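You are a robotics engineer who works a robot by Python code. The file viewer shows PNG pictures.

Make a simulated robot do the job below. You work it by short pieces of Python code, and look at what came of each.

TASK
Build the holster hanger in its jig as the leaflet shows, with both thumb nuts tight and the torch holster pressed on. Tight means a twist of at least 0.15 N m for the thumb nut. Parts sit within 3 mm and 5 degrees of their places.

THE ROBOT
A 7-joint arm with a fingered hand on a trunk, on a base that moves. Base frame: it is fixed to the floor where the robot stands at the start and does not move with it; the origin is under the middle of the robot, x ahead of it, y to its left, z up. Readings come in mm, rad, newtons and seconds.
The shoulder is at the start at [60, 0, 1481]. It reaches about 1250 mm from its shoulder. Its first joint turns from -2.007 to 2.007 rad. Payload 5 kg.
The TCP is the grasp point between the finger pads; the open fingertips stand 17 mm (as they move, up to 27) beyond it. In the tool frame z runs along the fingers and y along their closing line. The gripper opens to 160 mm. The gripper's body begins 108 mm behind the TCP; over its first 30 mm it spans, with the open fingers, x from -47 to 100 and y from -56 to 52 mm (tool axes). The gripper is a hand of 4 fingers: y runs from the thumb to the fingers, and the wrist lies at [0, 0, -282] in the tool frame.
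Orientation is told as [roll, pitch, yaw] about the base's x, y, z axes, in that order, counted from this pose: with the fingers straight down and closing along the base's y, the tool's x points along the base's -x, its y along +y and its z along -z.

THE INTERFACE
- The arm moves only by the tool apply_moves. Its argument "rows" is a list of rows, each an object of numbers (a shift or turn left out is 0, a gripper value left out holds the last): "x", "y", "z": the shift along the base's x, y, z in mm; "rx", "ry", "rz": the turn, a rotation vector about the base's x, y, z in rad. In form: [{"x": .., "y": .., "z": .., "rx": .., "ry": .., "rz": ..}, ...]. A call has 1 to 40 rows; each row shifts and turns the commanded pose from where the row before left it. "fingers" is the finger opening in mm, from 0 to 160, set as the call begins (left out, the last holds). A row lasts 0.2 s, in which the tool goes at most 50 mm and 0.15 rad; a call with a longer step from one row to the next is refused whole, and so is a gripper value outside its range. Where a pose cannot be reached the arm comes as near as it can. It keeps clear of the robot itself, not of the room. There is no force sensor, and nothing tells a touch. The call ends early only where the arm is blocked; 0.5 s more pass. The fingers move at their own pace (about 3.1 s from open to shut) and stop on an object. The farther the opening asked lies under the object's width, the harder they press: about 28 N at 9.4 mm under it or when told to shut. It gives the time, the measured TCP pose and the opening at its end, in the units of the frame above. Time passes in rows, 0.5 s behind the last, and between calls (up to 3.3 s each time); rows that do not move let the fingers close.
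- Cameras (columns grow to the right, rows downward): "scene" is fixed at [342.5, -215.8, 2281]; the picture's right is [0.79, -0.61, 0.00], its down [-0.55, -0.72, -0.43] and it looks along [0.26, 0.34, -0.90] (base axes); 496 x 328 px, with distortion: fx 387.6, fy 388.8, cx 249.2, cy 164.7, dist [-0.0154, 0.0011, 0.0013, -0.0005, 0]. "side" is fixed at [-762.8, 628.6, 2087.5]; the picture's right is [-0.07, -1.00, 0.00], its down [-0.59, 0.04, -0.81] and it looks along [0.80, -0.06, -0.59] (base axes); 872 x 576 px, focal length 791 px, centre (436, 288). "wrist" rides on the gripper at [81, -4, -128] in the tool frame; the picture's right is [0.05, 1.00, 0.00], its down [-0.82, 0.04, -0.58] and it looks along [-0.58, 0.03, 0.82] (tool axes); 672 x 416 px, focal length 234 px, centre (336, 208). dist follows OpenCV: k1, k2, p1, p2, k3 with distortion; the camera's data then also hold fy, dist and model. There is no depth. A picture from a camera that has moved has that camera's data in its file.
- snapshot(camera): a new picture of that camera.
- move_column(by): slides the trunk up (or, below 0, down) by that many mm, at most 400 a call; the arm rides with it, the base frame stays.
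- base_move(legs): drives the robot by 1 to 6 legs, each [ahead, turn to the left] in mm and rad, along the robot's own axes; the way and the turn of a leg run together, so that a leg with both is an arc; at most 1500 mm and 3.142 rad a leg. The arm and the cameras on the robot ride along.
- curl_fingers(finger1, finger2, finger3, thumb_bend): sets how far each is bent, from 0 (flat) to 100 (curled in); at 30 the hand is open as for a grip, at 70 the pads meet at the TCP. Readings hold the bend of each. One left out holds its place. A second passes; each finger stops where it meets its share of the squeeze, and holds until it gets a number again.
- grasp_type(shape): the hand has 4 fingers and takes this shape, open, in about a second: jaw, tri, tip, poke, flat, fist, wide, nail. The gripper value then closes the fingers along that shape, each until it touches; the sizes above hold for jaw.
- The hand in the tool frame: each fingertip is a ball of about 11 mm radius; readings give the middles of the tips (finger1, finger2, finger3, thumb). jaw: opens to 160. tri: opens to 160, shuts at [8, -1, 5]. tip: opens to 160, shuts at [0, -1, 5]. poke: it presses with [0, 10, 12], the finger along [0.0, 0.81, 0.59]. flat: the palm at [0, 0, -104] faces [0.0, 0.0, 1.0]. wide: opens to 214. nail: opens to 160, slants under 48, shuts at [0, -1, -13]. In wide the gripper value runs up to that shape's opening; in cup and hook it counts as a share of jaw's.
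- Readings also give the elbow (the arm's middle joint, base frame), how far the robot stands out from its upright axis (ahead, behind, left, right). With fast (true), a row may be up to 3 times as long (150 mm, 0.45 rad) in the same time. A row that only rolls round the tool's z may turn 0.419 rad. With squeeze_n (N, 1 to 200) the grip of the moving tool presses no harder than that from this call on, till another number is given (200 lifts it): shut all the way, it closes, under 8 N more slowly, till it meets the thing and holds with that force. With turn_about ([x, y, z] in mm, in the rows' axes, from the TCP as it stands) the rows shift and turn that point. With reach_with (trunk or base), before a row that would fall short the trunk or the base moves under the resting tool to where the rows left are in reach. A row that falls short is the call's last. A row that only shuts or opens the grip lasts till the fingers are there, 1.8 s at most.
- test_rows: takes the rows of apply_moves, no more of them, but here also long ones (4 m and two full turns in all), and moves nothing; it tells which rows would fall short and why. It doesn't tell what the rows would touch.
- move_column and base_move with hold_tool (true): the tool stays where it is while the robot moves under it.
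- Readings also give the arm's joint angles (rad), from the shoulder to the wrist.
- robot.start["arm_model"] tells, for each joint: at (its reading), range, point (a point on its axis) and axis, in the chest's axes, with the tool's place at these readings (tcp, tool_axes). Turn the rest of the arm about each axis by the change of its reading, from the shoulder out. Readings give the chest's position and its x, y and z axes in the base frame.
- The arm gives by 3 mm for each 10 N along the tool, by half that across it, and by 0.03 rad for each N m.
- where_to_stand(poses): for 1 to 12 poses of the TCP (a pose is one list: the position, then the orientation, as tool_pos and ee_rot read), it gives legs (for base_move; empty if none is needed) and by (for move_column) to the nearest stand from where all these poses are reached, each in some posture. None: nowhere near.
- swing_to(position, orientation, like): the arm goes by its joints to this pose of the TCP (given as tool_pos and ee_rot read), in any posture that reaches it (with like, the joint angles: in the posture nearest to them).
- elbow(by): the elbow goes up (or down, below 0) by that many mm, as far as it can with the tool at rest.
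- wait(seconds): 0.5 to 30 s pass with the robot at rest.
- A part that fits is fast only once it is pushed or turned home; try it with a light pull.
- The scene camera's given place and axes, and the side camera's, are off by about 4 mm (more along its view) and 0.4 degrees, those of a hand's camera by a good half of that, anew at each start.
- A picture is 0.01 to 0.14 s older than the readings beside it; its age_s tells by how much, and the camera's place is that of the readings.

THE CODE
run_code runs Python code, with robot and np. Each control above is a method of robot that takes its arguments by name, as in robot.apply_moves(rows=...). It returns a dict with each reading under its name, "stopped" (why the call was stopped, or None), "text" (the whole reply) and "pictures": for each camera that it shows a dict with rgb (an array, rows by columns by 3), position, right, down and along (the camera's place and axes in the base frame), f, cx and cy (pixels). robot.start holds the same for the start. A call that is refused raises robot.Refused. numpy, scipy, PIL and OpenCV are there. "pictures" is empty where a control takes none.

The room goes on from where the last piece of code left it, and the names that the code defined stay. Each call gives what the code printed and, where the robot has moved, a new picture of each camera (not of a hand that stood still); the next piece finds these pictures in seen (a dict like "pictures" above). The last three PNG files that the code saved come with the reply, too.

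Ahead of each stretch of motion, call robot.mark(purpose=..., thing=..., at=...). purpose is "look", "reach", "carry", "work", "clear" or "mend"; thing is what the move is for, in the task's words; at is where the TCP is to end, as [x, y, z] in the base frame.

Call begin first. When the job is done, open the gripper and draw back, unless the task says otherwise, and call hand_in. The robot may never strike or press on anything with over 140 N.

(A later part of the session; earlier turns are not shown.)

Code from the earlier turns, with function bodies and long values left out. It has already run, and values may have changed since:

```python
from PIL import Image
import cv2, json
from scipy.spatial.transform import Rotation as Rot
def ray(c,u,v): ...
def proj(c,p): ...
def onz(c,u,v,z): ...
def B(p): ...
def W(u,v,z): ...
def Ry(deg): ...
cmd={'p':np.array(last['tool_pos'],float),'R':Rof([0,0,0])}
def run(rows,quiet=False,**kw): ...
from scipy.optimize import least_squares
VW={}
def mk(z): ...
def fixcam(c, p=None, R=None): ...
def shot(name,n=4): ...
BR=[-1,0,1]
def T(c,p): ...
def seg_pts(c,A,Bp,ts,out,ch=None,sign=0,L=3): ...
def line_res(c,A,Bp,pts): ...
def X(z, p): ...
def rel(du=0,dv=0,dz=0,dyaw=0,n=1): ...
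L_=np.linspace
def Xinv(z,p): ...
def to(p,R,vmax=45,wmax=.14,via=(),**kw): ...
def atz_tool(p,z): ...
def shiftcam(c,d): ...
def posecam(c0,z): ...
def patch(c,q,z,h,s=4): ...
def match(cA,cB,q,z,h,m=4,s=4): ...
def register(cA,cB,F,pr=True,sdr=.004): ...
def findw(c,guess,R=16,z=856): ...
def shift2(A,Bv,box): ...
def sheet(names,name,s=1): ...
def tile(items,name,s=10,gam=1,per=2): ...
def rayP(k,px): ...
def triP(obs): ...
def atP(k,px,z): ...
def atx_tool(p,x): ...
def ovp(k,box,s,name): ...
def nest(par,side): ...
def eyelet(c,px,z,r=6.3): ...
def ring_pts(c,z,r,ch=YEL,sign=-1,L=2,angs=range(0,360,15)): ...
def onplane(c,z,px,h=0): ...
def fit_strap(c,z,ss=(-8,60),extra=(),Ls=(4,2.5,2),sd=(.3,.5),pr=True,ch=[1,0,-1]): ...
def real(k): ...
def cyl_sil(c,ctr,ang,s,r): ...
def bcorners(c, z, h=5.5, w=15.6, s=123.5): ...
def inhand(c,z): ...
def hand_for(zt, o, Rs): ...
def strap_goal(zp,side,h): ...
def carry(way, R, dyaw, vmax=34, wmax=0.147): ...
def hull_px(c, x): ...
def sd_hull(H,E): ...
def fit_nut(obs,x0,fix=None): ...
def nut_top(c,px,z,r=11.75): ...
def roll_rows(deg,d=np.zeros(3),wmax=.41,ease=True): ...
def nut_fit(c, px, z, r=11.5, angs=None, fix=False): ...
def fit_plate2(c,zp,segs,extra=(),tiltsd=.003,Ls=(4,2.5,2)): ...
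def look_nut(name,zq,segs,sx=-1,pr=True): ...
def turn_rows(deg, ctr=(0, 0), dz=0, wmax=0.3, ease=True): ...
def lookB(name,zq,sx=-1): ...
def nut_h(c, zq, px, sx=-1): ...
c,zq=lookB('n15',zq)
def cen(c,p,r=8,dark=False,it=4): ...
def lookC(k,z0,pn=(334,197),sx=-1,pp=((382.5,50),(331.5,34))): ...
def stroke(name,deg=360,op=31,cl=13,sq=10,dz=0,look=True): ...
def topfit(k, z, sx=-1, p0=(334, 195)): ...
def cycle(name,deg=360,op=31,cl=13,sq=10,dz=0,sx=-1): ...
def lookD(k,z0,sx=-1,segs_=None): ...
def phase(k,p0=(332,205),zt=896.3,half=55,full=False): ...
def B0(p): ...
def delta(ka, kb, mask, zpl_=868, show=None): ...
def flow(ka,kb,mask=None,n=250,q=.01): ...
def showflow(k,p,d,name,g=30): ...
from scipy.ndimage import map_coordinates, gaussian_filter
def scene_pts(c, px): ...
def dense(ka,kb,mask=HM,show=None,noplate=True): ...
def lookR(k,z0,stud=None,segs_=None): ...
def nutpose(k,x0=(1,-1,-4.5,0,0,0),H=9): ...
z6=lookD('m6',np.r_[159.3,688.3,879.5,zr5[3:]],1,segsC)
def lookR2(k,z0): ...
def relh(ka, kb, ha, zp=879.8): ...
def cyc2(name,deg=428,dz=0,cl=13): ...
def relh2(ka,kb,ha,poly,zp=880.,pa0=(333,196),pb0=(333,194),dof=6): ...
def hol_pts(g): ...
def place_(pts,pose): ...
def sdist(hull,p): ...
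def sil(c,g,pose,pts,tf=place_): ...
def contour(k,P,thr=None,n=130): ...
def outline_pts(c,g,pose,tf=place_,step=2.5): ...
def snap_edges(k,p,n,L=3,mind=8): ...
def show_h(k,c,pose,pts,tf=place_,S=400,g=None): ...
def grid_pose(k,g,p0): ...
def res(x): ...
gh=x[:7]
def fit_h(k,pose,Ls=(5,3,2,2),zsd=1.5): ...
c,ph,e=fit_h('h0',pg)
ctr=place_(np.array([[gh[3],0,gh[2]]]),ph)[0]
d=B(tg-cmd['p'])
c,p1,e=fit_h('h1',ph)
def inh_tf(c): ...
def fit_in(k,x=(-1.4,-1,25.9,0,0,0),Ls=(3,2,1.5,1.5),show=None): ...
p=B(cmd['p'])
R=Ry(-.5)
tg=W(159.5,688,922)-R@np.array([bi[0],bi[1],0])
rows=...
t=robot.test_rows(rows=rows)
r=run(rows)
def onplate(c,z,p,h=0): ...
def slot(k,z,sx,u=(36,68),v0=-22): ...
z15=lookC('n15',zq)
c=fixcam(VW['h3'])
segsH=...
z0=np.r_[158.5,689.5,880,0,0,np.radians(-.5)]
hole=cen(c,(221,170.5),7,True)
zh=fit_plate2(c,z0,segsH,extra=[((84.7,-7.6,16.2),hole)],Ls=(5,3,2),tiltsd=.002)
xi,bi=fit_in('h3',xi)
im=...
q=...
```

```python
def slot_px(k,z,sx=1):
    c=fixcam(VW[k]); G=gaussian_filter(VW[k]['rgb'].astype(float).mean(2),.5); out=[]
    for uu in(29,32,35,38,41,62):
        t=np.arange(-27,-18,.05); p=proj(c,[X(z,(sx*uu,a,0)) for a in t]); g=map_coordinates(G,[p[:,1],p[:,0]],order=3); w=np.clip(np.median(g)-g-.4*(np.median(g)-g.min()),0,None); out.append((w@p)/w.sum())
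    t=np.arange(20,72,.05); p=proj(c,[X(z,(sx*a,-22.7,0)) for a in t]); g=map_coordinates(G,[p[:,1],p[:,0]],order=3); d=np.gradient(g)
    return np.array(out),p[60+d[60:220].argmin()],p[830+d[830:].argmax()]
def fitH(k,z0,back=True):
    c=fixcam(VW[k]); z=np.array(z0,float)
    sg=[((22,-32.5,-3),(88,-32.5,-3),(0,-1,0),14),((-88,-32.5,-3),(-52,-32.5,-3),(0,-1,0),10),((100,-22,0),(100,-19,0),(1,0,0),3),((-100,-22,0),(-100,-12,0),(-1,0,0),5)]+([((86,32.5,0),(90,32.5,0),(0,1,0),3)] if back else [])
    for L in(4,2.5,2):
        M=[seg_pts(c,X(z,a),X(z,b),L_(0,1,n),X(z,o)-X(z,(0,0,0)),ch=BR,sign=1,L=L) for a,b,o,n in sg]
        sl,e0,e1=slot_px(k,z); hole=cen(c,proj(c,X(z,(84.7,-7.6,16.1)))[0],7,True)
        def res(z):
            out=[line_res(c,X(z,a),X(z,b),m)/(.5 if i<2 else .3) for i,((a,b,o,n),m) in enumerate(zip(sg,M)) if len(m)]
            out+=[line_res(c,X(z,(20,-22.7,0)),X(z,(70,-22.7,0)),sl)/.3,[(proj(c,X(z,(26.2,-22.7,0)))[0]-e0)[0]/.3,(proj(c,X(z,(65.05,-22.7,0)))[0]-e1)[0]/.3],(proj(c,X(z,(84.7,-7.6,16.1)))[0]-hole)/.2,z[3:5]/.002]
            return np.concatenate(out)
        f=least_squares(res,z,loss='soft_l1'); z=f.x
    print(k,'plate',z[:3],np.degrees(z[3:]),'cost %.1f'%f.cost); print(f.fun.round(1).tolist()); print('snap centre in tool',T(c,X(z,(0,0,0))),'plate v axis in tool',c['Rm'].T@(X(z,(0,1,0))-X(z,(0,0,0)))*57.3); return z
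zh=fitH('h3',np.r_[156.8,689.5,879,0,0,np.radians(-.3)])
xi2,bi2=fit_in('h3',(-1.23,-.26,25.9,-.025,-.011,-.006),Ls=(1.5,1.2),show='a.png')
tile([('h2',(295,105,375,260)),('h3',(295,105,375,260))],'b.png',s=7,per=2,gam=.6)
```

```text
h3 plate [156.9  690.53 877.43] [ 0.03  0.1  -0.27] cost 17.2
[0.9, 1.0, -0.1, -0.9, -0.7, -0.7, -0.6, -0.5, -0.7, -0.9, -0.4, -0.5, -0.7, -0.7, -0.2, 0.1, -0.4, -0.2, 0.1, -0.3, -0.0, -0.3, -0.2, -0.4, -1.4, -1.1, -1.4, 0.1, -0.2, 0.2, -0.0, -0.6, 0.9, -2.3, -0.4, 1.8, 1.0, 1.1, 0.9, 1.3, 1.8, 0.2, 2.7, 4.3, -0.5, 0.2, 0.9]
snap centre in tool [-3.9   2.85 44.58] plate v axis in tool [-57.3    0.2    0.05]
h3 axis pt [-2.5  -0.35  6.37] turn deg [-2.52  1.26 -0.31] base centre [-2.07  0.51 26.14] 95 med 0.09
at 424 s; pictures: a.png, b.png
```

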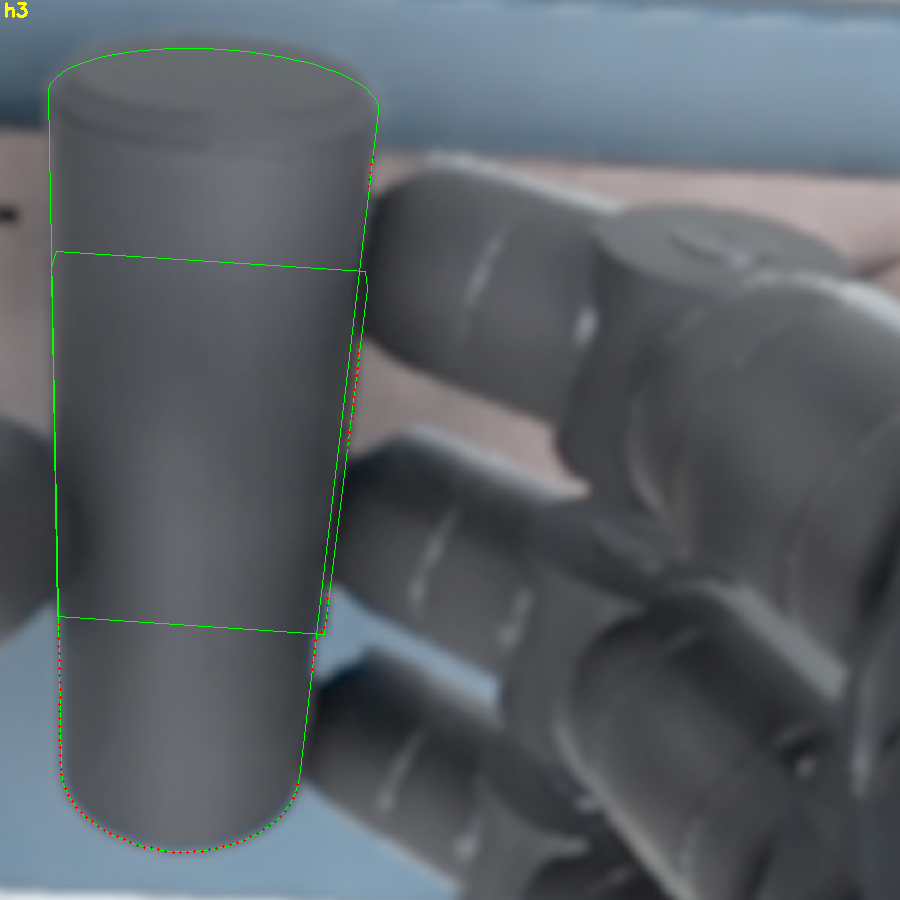

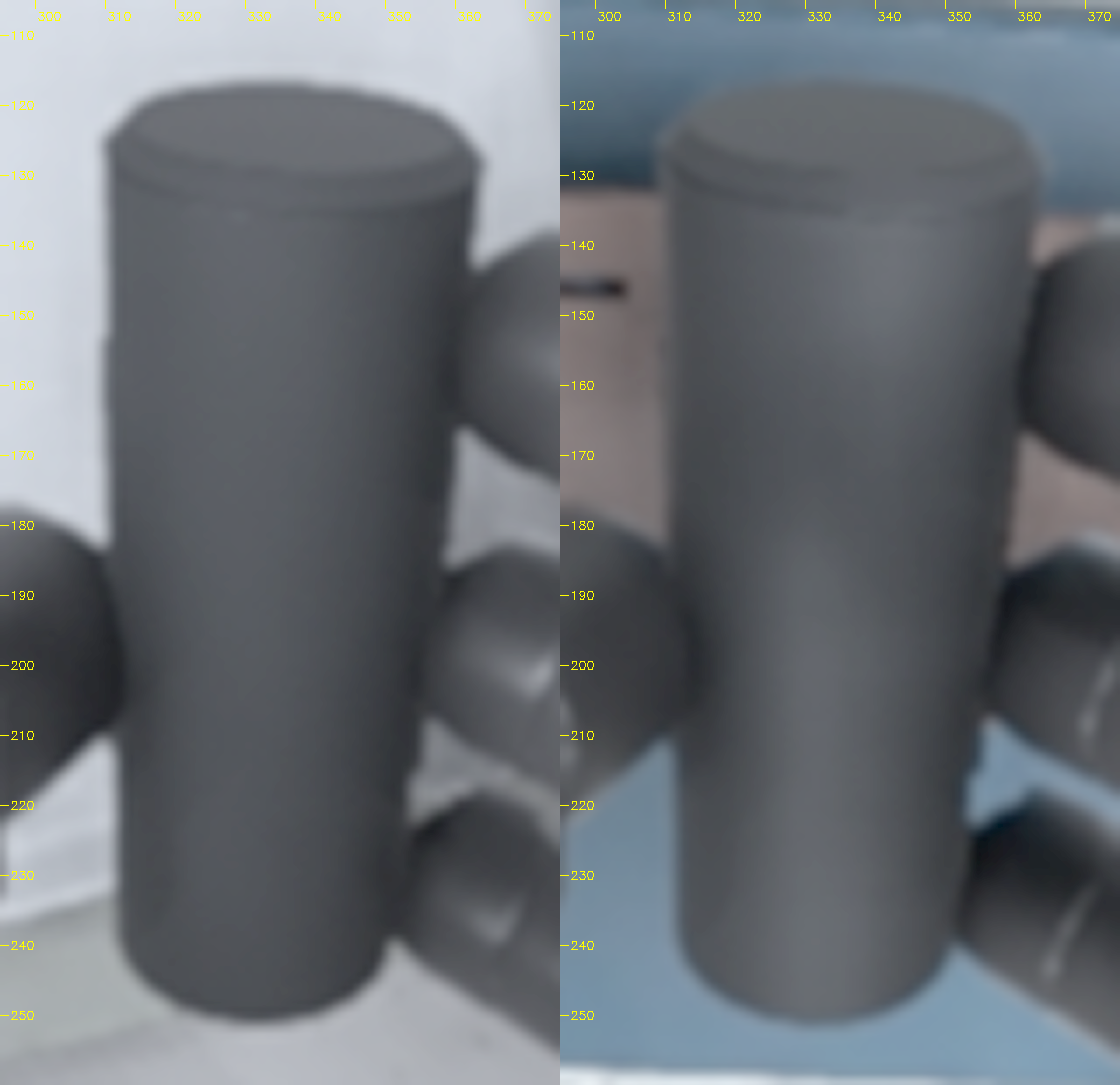

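```python
bc=np.array([-1.45,.3,25.9]); Pb=cmd['p']+cmd['R']@(bc+[-2.05,2.5,11])
Rn=cmd['R']@Rot.from_rotvec(np.radians([1.6,.4,.1])).as_matrix(); pn=Pb-Rn@bc; print(B(pn))
r=to(pn,Rn,vmax=4.5)
c=shot('h4',10); zh4=fitH('h4',zh)
print('base in plate frame',Xinv(zh4,c['P']+c['Rm']@bc))
```

```text
[156.51 688.81 911.01]
t 425.5 stop None | B [156.1  688.64 910.3 ] yawB -0.5 err [-0.41 -0.17 -0.71] mrad [6.03 7.87 1.54] grip 28.0 q [-1.025, 0.674, -0.028, 2.04, 0.007, 0.443, -0.89]
h4 plate [158.79 689.42 878.03] [ 0.07  0.06 -0.27] cost 20.3
[1.3, 0.8, -0.6, -0.6, 0.0, -0.1, -0.3, -0.3, -0.4, -0.1, -0.3, -0.2, -0.6, -0.1, -0.2, 0.1, 0.4, 0.3, 0.1, 0.1, -0.5, -0.1, -0.3, -0.2, -1.6, -1.3, -1.5, -0.5, 0.4, -0.1, 0.3, -0.2, -0.9, -0.2, -0.9, -2.0, -2.4, 0.7, 3.1, 2.1, 2.4, -0.2, 3.1, 4.9, 0.2, 0.6, 0.5]
snap centre in tool [-0.77 -1.52 33.02] plate v axis in tool [-57.3    0.25  -0.3 ]
base in plate frame [-1.99  0.73  7.07]
at 425 s; pictures: scene, wrist, side
```

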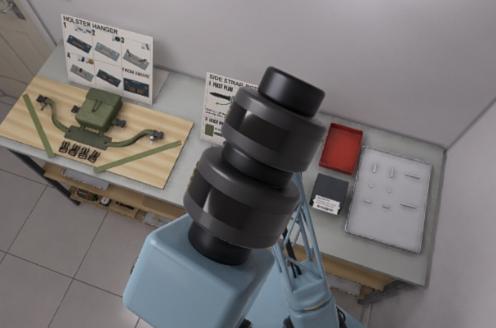

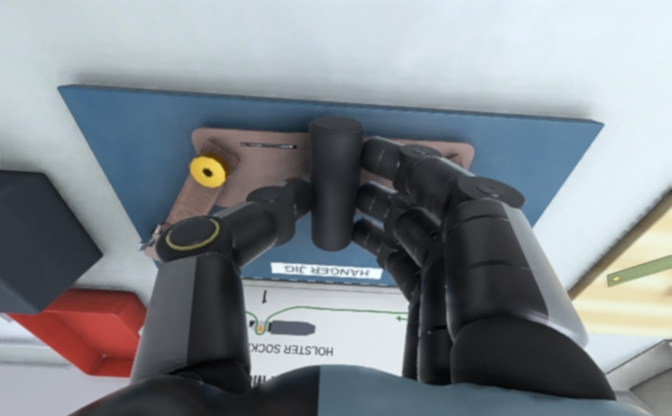

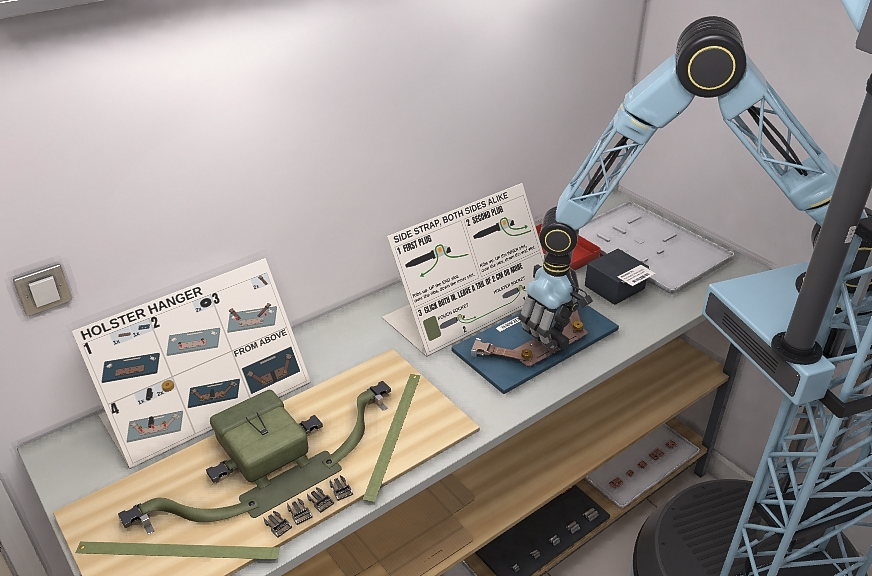

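```python
r=run(rel(1.1,-.5,-.6)+rel(.8,-.4,-.9))
c=shot('h5',10); zh5=fitH('h5',zh4)
print('base in plate frame',Xinv(zh5,c['P']+c['Rm']@bc))
```

```text
t 426.4 stop None | B [159.92 687.51 909.5 ] yawB -0.5 err [ 1.51 -0.4  -0.01] mrad [-0.07 -3.07  2.59] grip 28.0 q [-1.028, 0.675, -0.033, 2.04, 0.003, 0.452, -0.888]
h5 plate [157.53 690.09 877.16] [-0.05  0.23 -0.25] cost 31.2
[0.8, 0.4, 0.7, 0.4, 0.0, -0.9, -0.3, -0.7, -0.9, -0.9, -1.2, -1.0, -1.1, -1.1, -0.7, -0.3, -0.2, 0.1, -0.3, -0.6, -0.2, 0.5, 0.5, 0.9, -1.0, -0.5, -0.8, -0.0, -0.2, -0.4, 0.6, -0.6, 5.4, 3.4, -0.1, 0.3, -3.7, 0.1, 0.8, 4.2, 2.7, -0.2, 3.5, 5.8, -1.5, -0.5, 2.0]
snap centre in tool [-2.42  1.89 32.29] plate v axis in tool [-57.3    0.24  -0.39]
base in plate frame [ 1.36 -0.93  6.45]
at 426 s; pictures: scene, wrist, side
```

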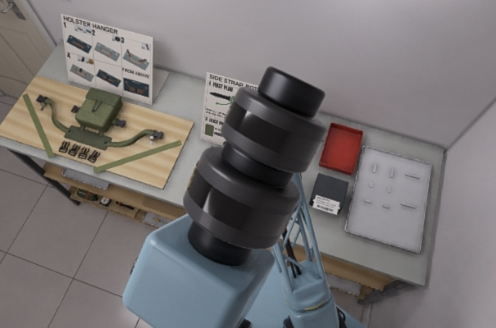

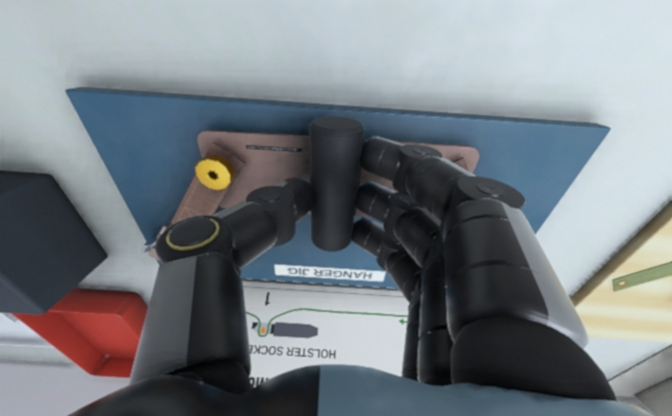

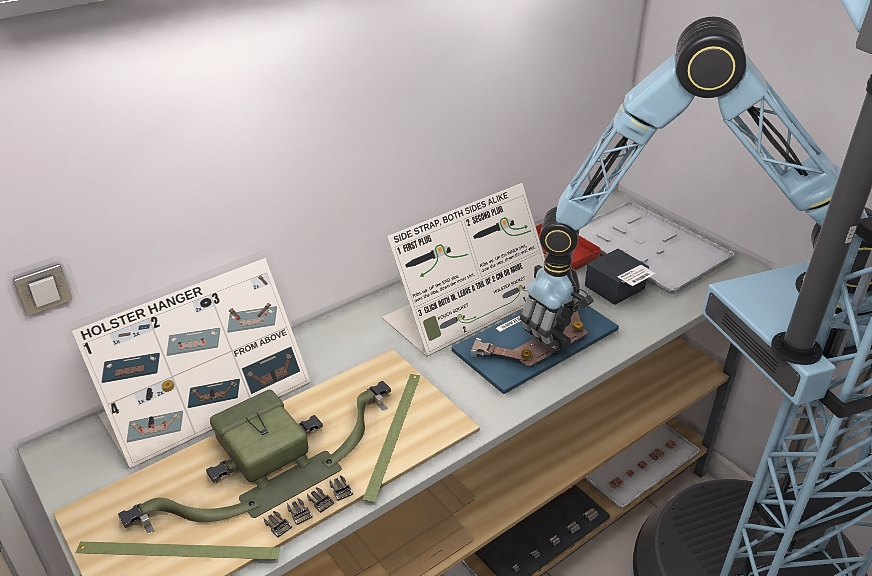

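```python
robot.mark(purpose='work',thing='torch holster',at=[float(x) for x in cmd['p']+W(0,0,-12)])
r=run(rel(-.2,.1,-2)+rel(dz=-2)+rel(dz=-1.5))
c=shot('h6',10); zh6=fitH('h6',zh5); x6,b6=fit_in('h6',(-1.23,-.26,25.9,-.025,-.011,-.006),Ls=(2,1.5))
print('base in plate frame',Xinv(zh6,c['P']+c['Rm']@bc)); print(r['fingertips'])
tile([('h5',(295,105,375,260)),('h6',(295,105,375,260))],'b.png',s=7,per=2,gam=.6)
```

```text
t 427.3 stop None | B [158.95 686.6  904.9 ] yawB -0.5 err [ 0.74 -1.41  0.89] mrad [-0.07 -3.07  2.59] grip 28.0 q [-1.028, 0.686, -0.033, 2.037, 0.002, 0.443, -0.887]
h6 plate [158.19 689.86 877.37] [-0.1  0.4 -0.2] cost 41.9
[-0.7, 0.6, 0.3, 0.5, -0.1, -0.1, 0.1, 0.2, 0.2, -0.1, -0.0, -0.1, -0.3, -0.8, -0.7, 0.1, -0.0, 0.4, 0.1, -0.1, 0.8, 1.2, 0.6, 0.4, -0.5, -0.7, -0.5, 0.3, -0.1, 0.5, -0.2, -2.6, 5.6, 4.7, 4.0, -3.4, -2.7, -3.6, -3.3, -0.6, 5.2, -0.9, 3.4, 6.5, -0.5, -0.8, 3.4]
snap centre in tool [-2.03  0.83 26.62] plate v axis in tool [-57.3    0.32  -0.29]
h6 axis pt [-2.13 -0.11  5.98] turn deg [-1.52  1.11  0.1 ] base centre [-1.74  0.41 25.76] 66 med 0.08
base in plate frame [ 0.5  -0.58  0.74]
[[30.1, 22.6, 6.4], [0.2, 22.8, 5.9], [-29.1, 23.0, 6.4], [0.0, -24.7, 3.1]]
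at 427 s; pictures: scene, wrist, side, b.png
```

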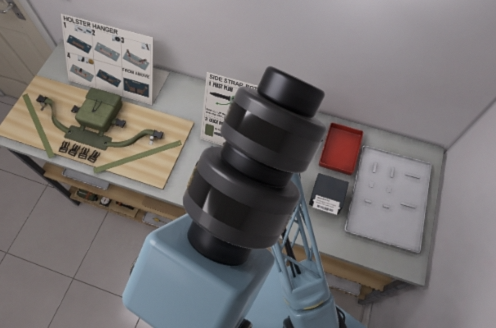

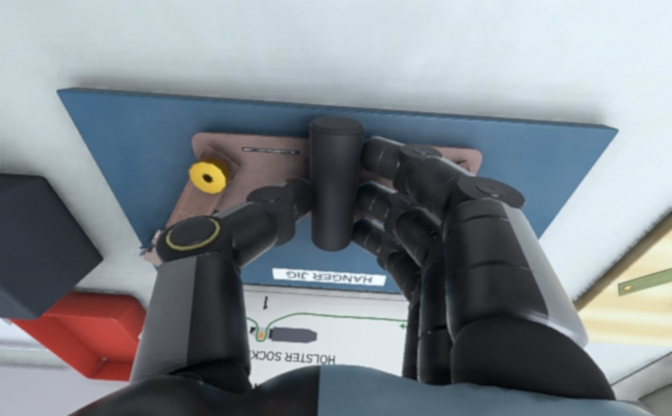

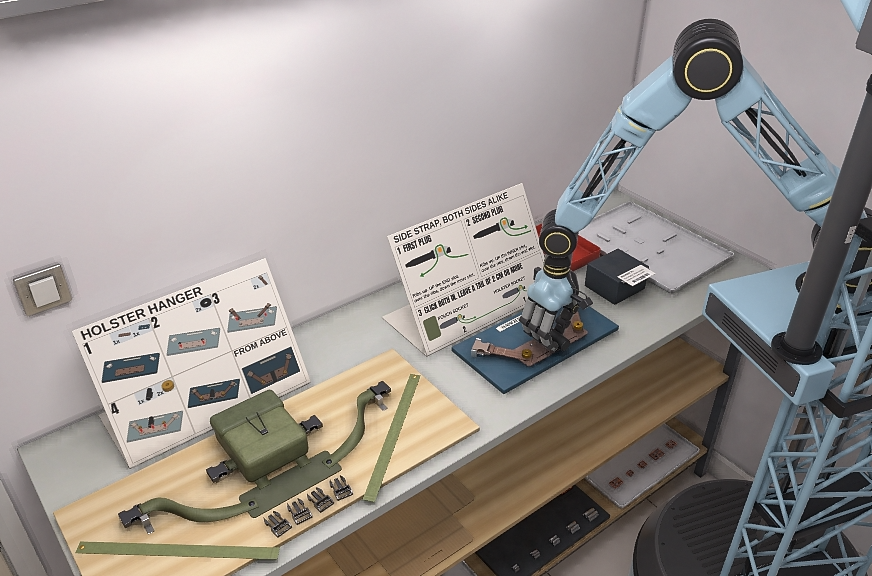

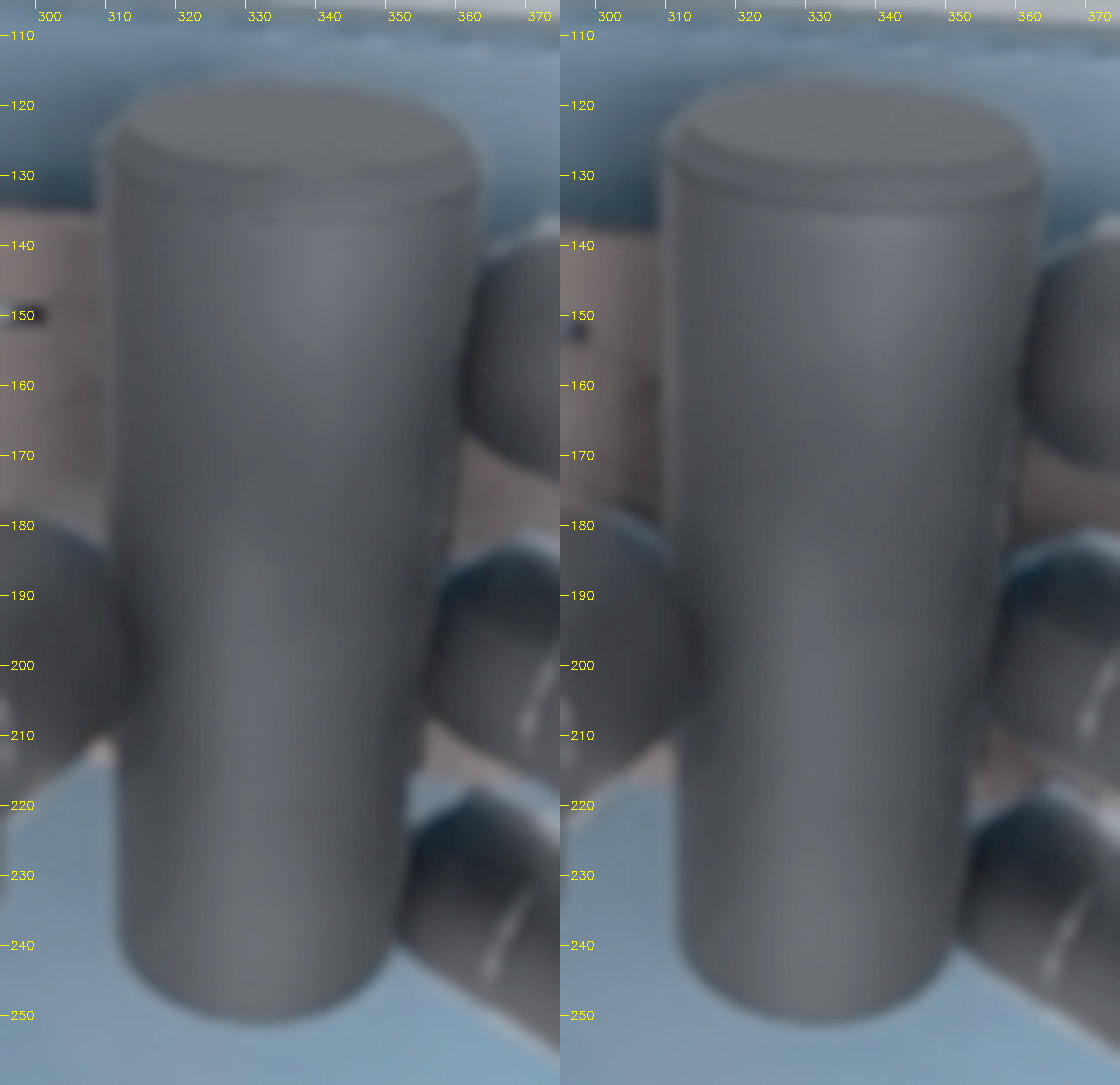

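```python
r=run(rel(dz=-2)+rel(dz=-3,n=1)+rel(dz=-3)+rel(dz=-2)+rel(dz=-1),fingers=14,squeeze_n=200); print(r['fingertips'])
c=shot('h7',10); zh7=fitH('h7',zh6+[0,0,-9,0,0,0]); x7,b7=fit_in('h7',x6,Ls=(3,2,1.5))
print('base in plate frame',Xinv(zh7,c['P']+c['Rm']@b7))
tile([('h6',(280,105,390,260)),('h7',(280,105,390,260))],'b.png',s=7,per=2,gam=.6)
```

```text
t 428.5 stop None | B [158.58 686.24 902.8 ] yawB -0.5 err [ 0.38 -1.77  9.79] mrad [ 1.92 -4.09  1.59] grip 27.7 q [-1.03, 0.689, -0.035, 2.037, 0.0, 0.438, -0.881]
[[30.1, 22.6, 6.4], [0.2, 22.8, 5.9], [-29.1, 23.0, 6.4], [0.1, -23.6, 3.2]]
h7 plate [158.56 689.72 867.53] [-0.1   0.35 -0.14] cost 38.5
[-0.1, -0.3, -0.2, -0.1, 0.1, -0.4, -0.4, 0.1, 0.0, 0.5, -0.0, 0.1, 0.0, -0.1, -0.1, -0.4, 0.2, -0.1, -0.2, 0.1, 0.9, 1.1, 1.3, 1.6, -0.7, -0.8, -0.4, -0.2, 0.4, 0.4, -0.2, -1.6, 5.6, 4.4, 3.4, -4.1, -4.7, -3.1, 0.1, -3.0, 1.8, -0.7, 3.1, 6.3, -0.8, -0.9, 3.1]
snap centre in tool [-1.86  0.43 25.47] plate v axis in tool [-57.3    0.39  -0.22]
h7 axis pt [-2.56 -0.08  5.42] turn deg [ 0.1   0.66 -0.12] base centre [-2.33 -0.11 25.2 ] 64 med 0.07
base in plate frame [0.54 0.47 0.28]
at 429 s; pictures: scene, wrist, side, b.png
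```

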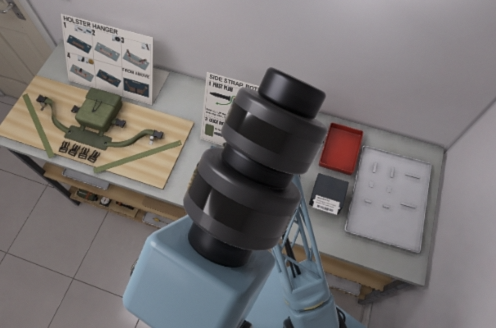

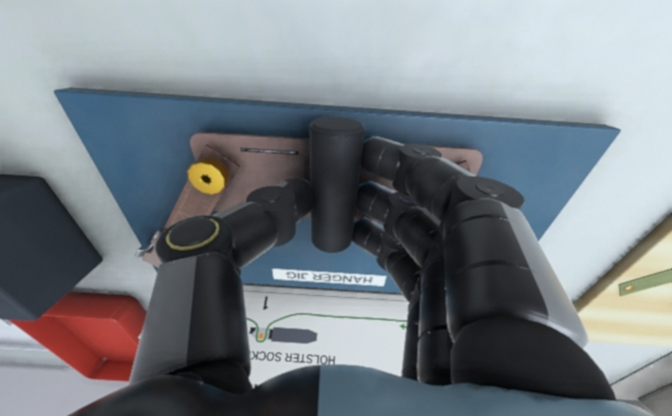

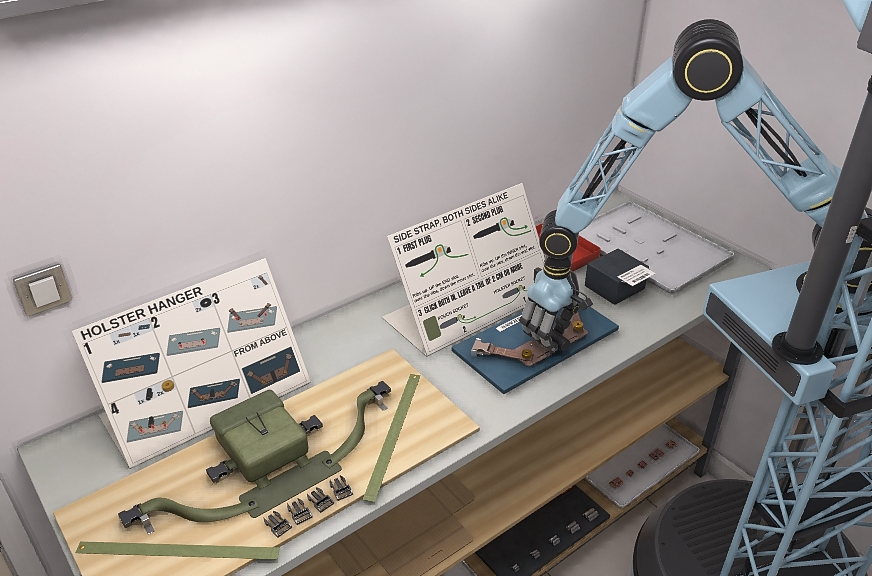

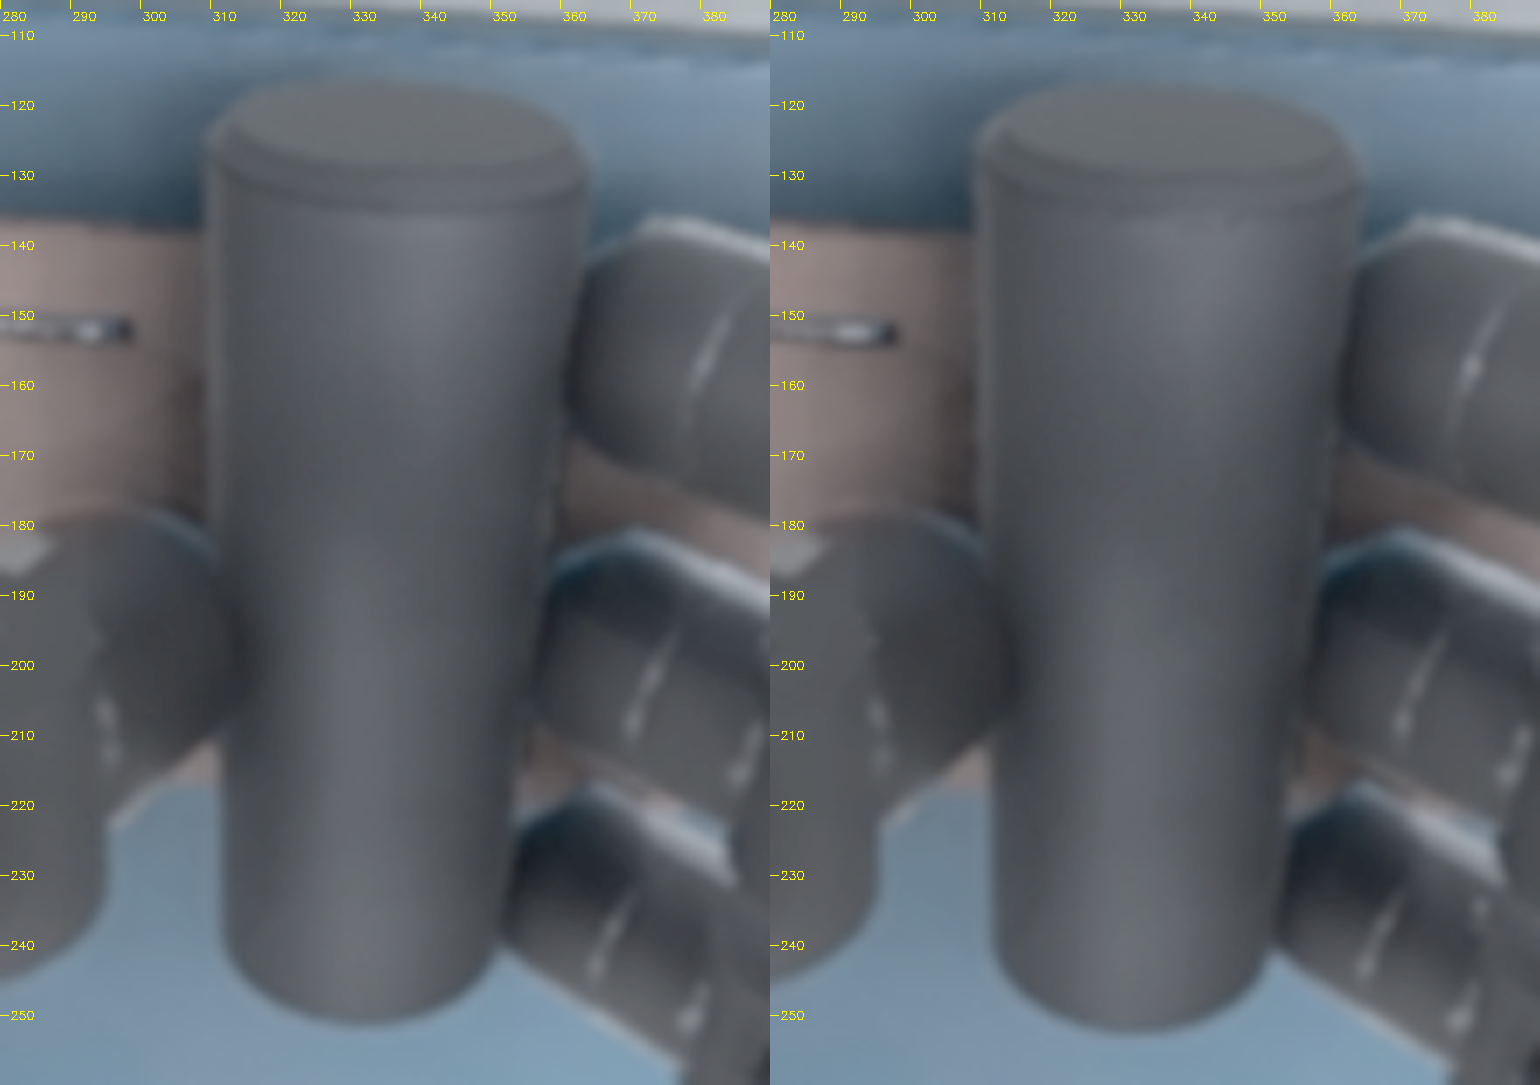

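```python
r=run(rel(dz=4)+rel(dz=5)+rel(dz=3)+rel(dz=1.5))
c=shot('h8',10); zh8=fitH('h8',zh7+[0,0,13,0,0,0]); x8,b8=fit_in('h8',x7,Ls=(3,2,1.5))
print('base in plate frame',Xinv(zh8,c['P']+c['Rm']@b8))
tile([('h7',(40,70,400,300)),('h8',(40,70,400,300))],'b.png',s=3,per=1,gam=.7)
```

```text
t 429.6 stop None | B [160.08 687.04 905.2 ] yawB -0.4 err [ 1.88 -0.97 -1.31] mrad [ 0.92 -4.08  3.59] grip 27.5 q [-1.026, 0.684, -0.031, 2.037, -0.002, 0.447, -0.881]
h8 plate [158.58 689.7  879.7 ] [-0.09  0.26 -0.2 ] cost 50.5
[0.0, 0.8, 0.7, -0.1, -0.5, 0.3, 0.5, 0.2, -0.1, 0.1, 0.1, -0.2, 0.1, -0.6, -0.3, 0.1, 0.2, -0.4, -0.3, -0.0, 0.8, 1.1, 1.0, 0.4, -0.5, -0.5, -0.8, 0.1, 0.2, 0.1, 0.2, -2.8, 5.3, 3.9, 2.6, -3.8, -9.9, -12.3, -1.3, 1.1, -1.3, -0.9, 4.4, 6.6, -0.4, -0.8, 2.2]
snap centre in tool [-1.87  0.46 26.79] plate v axis in tool [-57.3    0.32  -0.28]
h8 axis pt [-2.28 -0.2   6.37] turn deg [-1.97  1.12 -0.11] base centre [-1.89  0.48 26.14] 67 med 0.06
base in plate frame [-0.05  0.03  0.65]
at 430 s; pictures: scene, wrist, side, b.png
```

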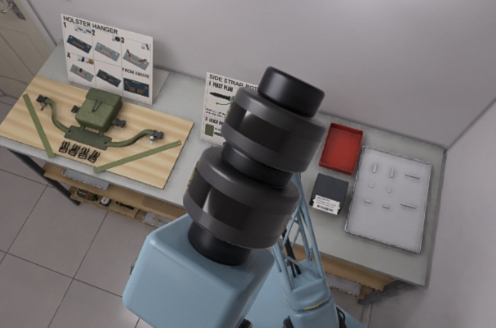

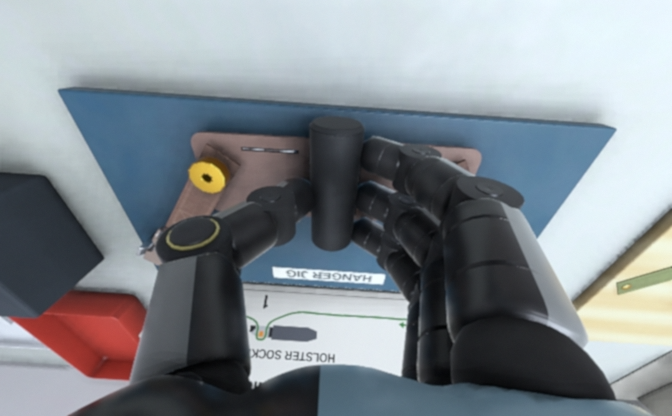

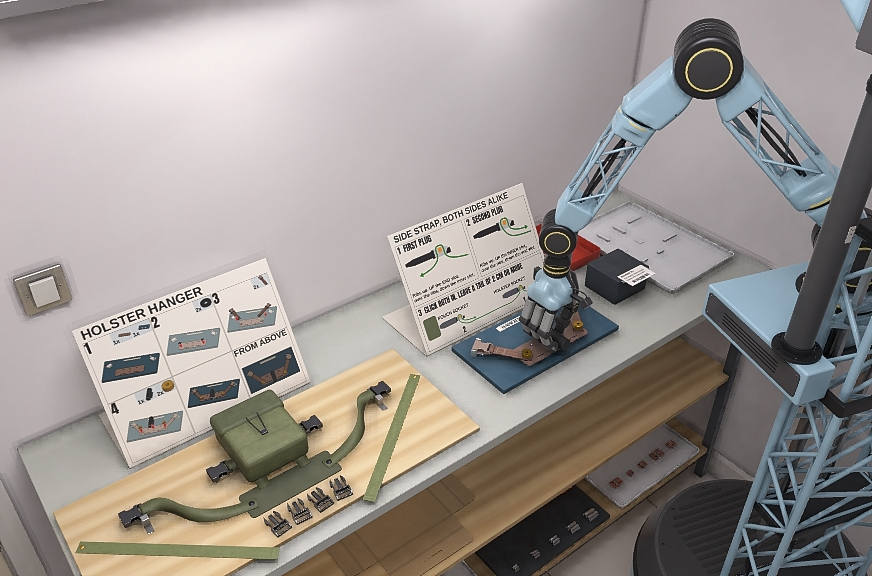

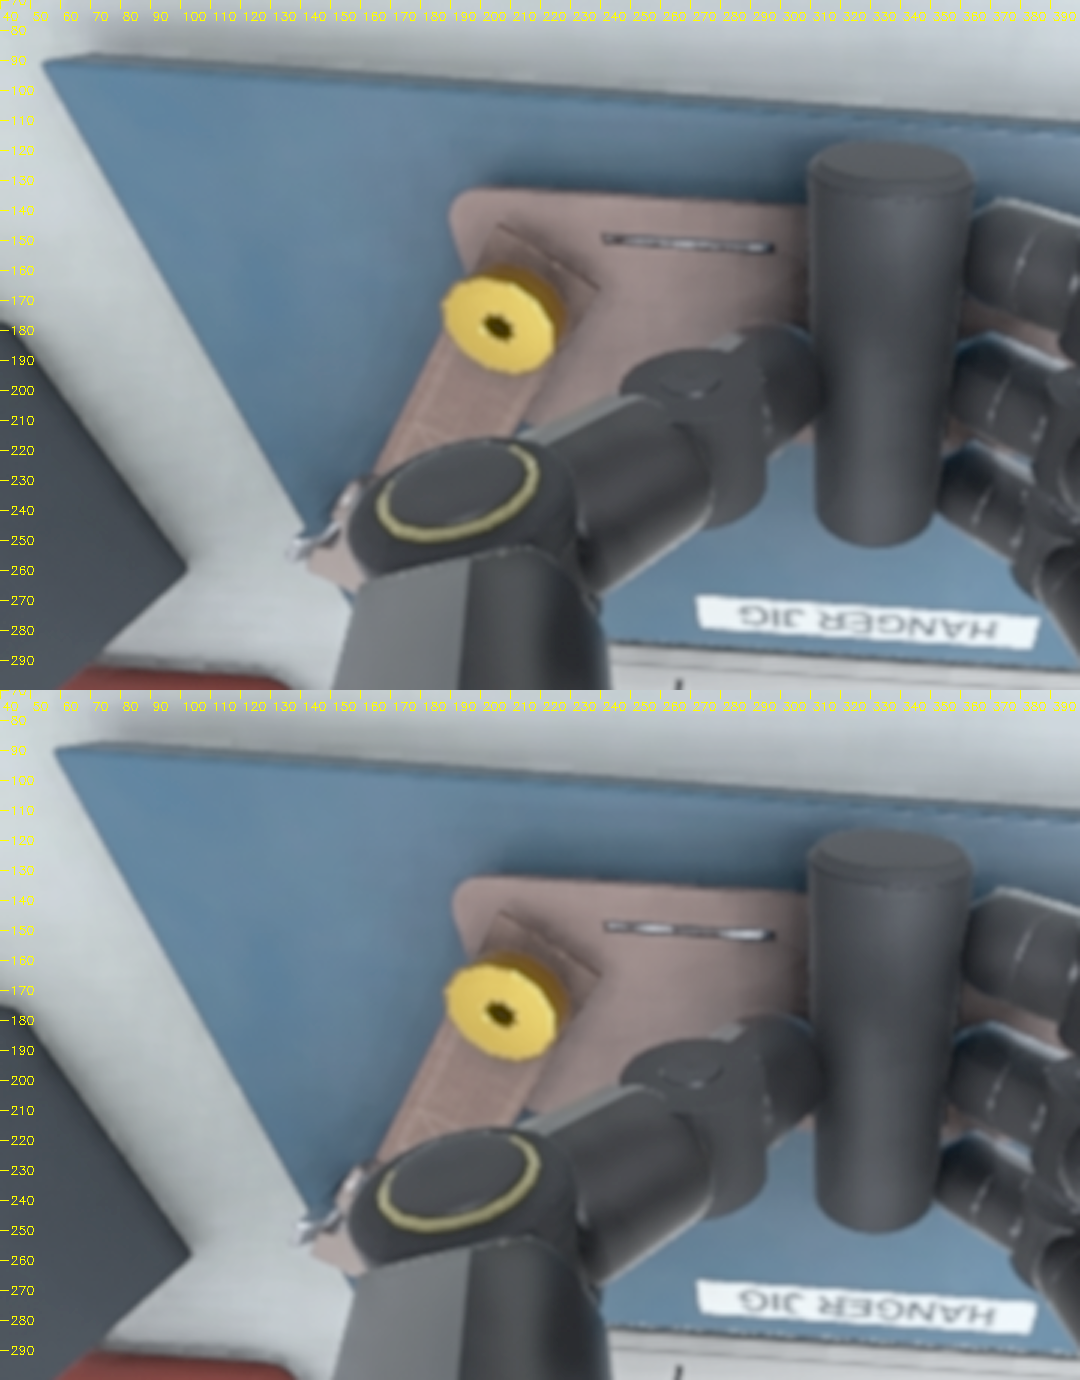

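```python
def align(ka,kb,poly,zp,x0=(0,0,0,0,0,0),pri=0):
    a=fixcam(VW[ka])
    def nm(k,s):
        g=np.log(VW[k]['rgb'].astype(float).mean(2)+8); return gaussian_filter(g,s)-gaussian_filter(g,3*s+1)
    m=np.zeros((416,672),np.uint8); cv2.fillPoly(m,[np.array(p) for p in poly],1); x=np.array(x0,float)
    cam=lambda x: fixcam(VW[ka],a['P']+x[:3],Rot.from_rotvec(x[3:]/1000).as_matrix()@a['Rm'])
    for s in(2,.8):
        ga,gb=nm(ka,s),nm(kb,s); gy,gx=np.gradient(ga); ys,xs=np.nonzero((m>0)&(np.hypot(gx,gy)>.012/s)); P=np.array([onz(a,u_,v_,zp) for u_,v_ in zip(xs,ys)]); va=ga[ys,xs]
        def res(x):
            q=proj(cam(x),P); return np.r_[(map_coordinates(gb,[q[:,1],q[:,0]],order=1)-va)/.01,x[3:5]*pri]
        f=least_squares(res,x,loss='soft_l1',x_scale=[1,1,1,5,5,5],jac=lambda x:np.stack([(res(x+e)-res(x-e))/(2*e.sum()) for e in np.diag([.15,.15,.15,1,1,1])],1)); x=f.x
    print(ka,kb,'hand vs. that: shift',B(x[:3]),'mrad',B(x[3:]),'res %.2f'%np.median(abs(f.fun))); return x
jig=[[(45,84),(300,98),(300,112),(80,100),(140,225),(125,230)],[(375,103),(630,120),(565,205),(550,195),(600,132),(375,118)],[(265,264),(385,270),(385,290),(265,286)]]
plate=[[(184,126),(303,130),(303,143),(200,142),(200,156),(184,156)],[(420,140),(490,143),(484,170),(472,170),(470,154),(440,150)]]
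for a_,b_,zp in(('h7','h8',867.5),('h6','h8',877.4),('h6','h7',877.4)):
    align(a_,b_,jig,zp-13); align(a_,b_,plate,zp,pri=8)
```

```text
h7 h8 hand vs. that: shift [-0.49  0.07  2.62] mrad [-3.61 -1.4   0.61] res 0.72
h7 h8 hand vs. that: shift [-0.16  0.05  1.37] mrad [-0.09 -0.32  0.22] res 1.00
h6 h8 hand vs. that: shift [-0.55  0.14  1.46] mrad [ 0.08 -0.57 -0.4 ] res 0.74
h6 h8 hand vs. that: shift [-0.46  0.17  0.19] mrad [ 0.01  0.11 -0.66] res 0.82
h6 h7 hand vs. that: shift [-0.25  0.06 -1.15] mrad [ 4.28  0.09 -1.14] res 0.52
h6 h7 hand vs. that: shift [-0.38  0.13 -1.17] mrad [-0.    0.05 -1.16] res 0.71
at 430 s; pictures: none, as the robot has not moved
```

```python
r=run(rel(dz=-1.8)+rel(dz=-1.4),quiet=True)
robot.mark(purpose='clear',thing='torch holster',at=[float(x) for x in W(158.2,688,1010)])
r=run([{}]+rel(dz=6)+rel(dz=16)+rel(dz=26)+rel(dz=30)+rel(dz=20)+rel(dz=8),fingers=70); print(r['fingertips'])
c=shot('f0',14)
Image.fromarray(cv2.resize((255*(c['rgb']/255.)**.8).astype(np.uint8)[30:230,180:490],None,fx=5,fy=5,interpolation=cv2.INTER_CUBIC)).save('a.png')
```

```text
t 433.4 stop None | B [ 159.6   684.35 1009.7 ] yawB -0.4 err [ 1.39 -3.66  0.39] mrad [ 0.92 -4.08  3.59] grip 69.1 q [-1.018, 0.504, -0.017, 2.037, -0.019, 0.625, -0.869]
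[[29.6, 45.1, 5.7], [-1.0, 44.3, 6.7], [-29.9, 44.3, 5.7], [0.4, -47.3, 3.9]]
at 433 s; pictures: scene, wrist, side, a.png
```

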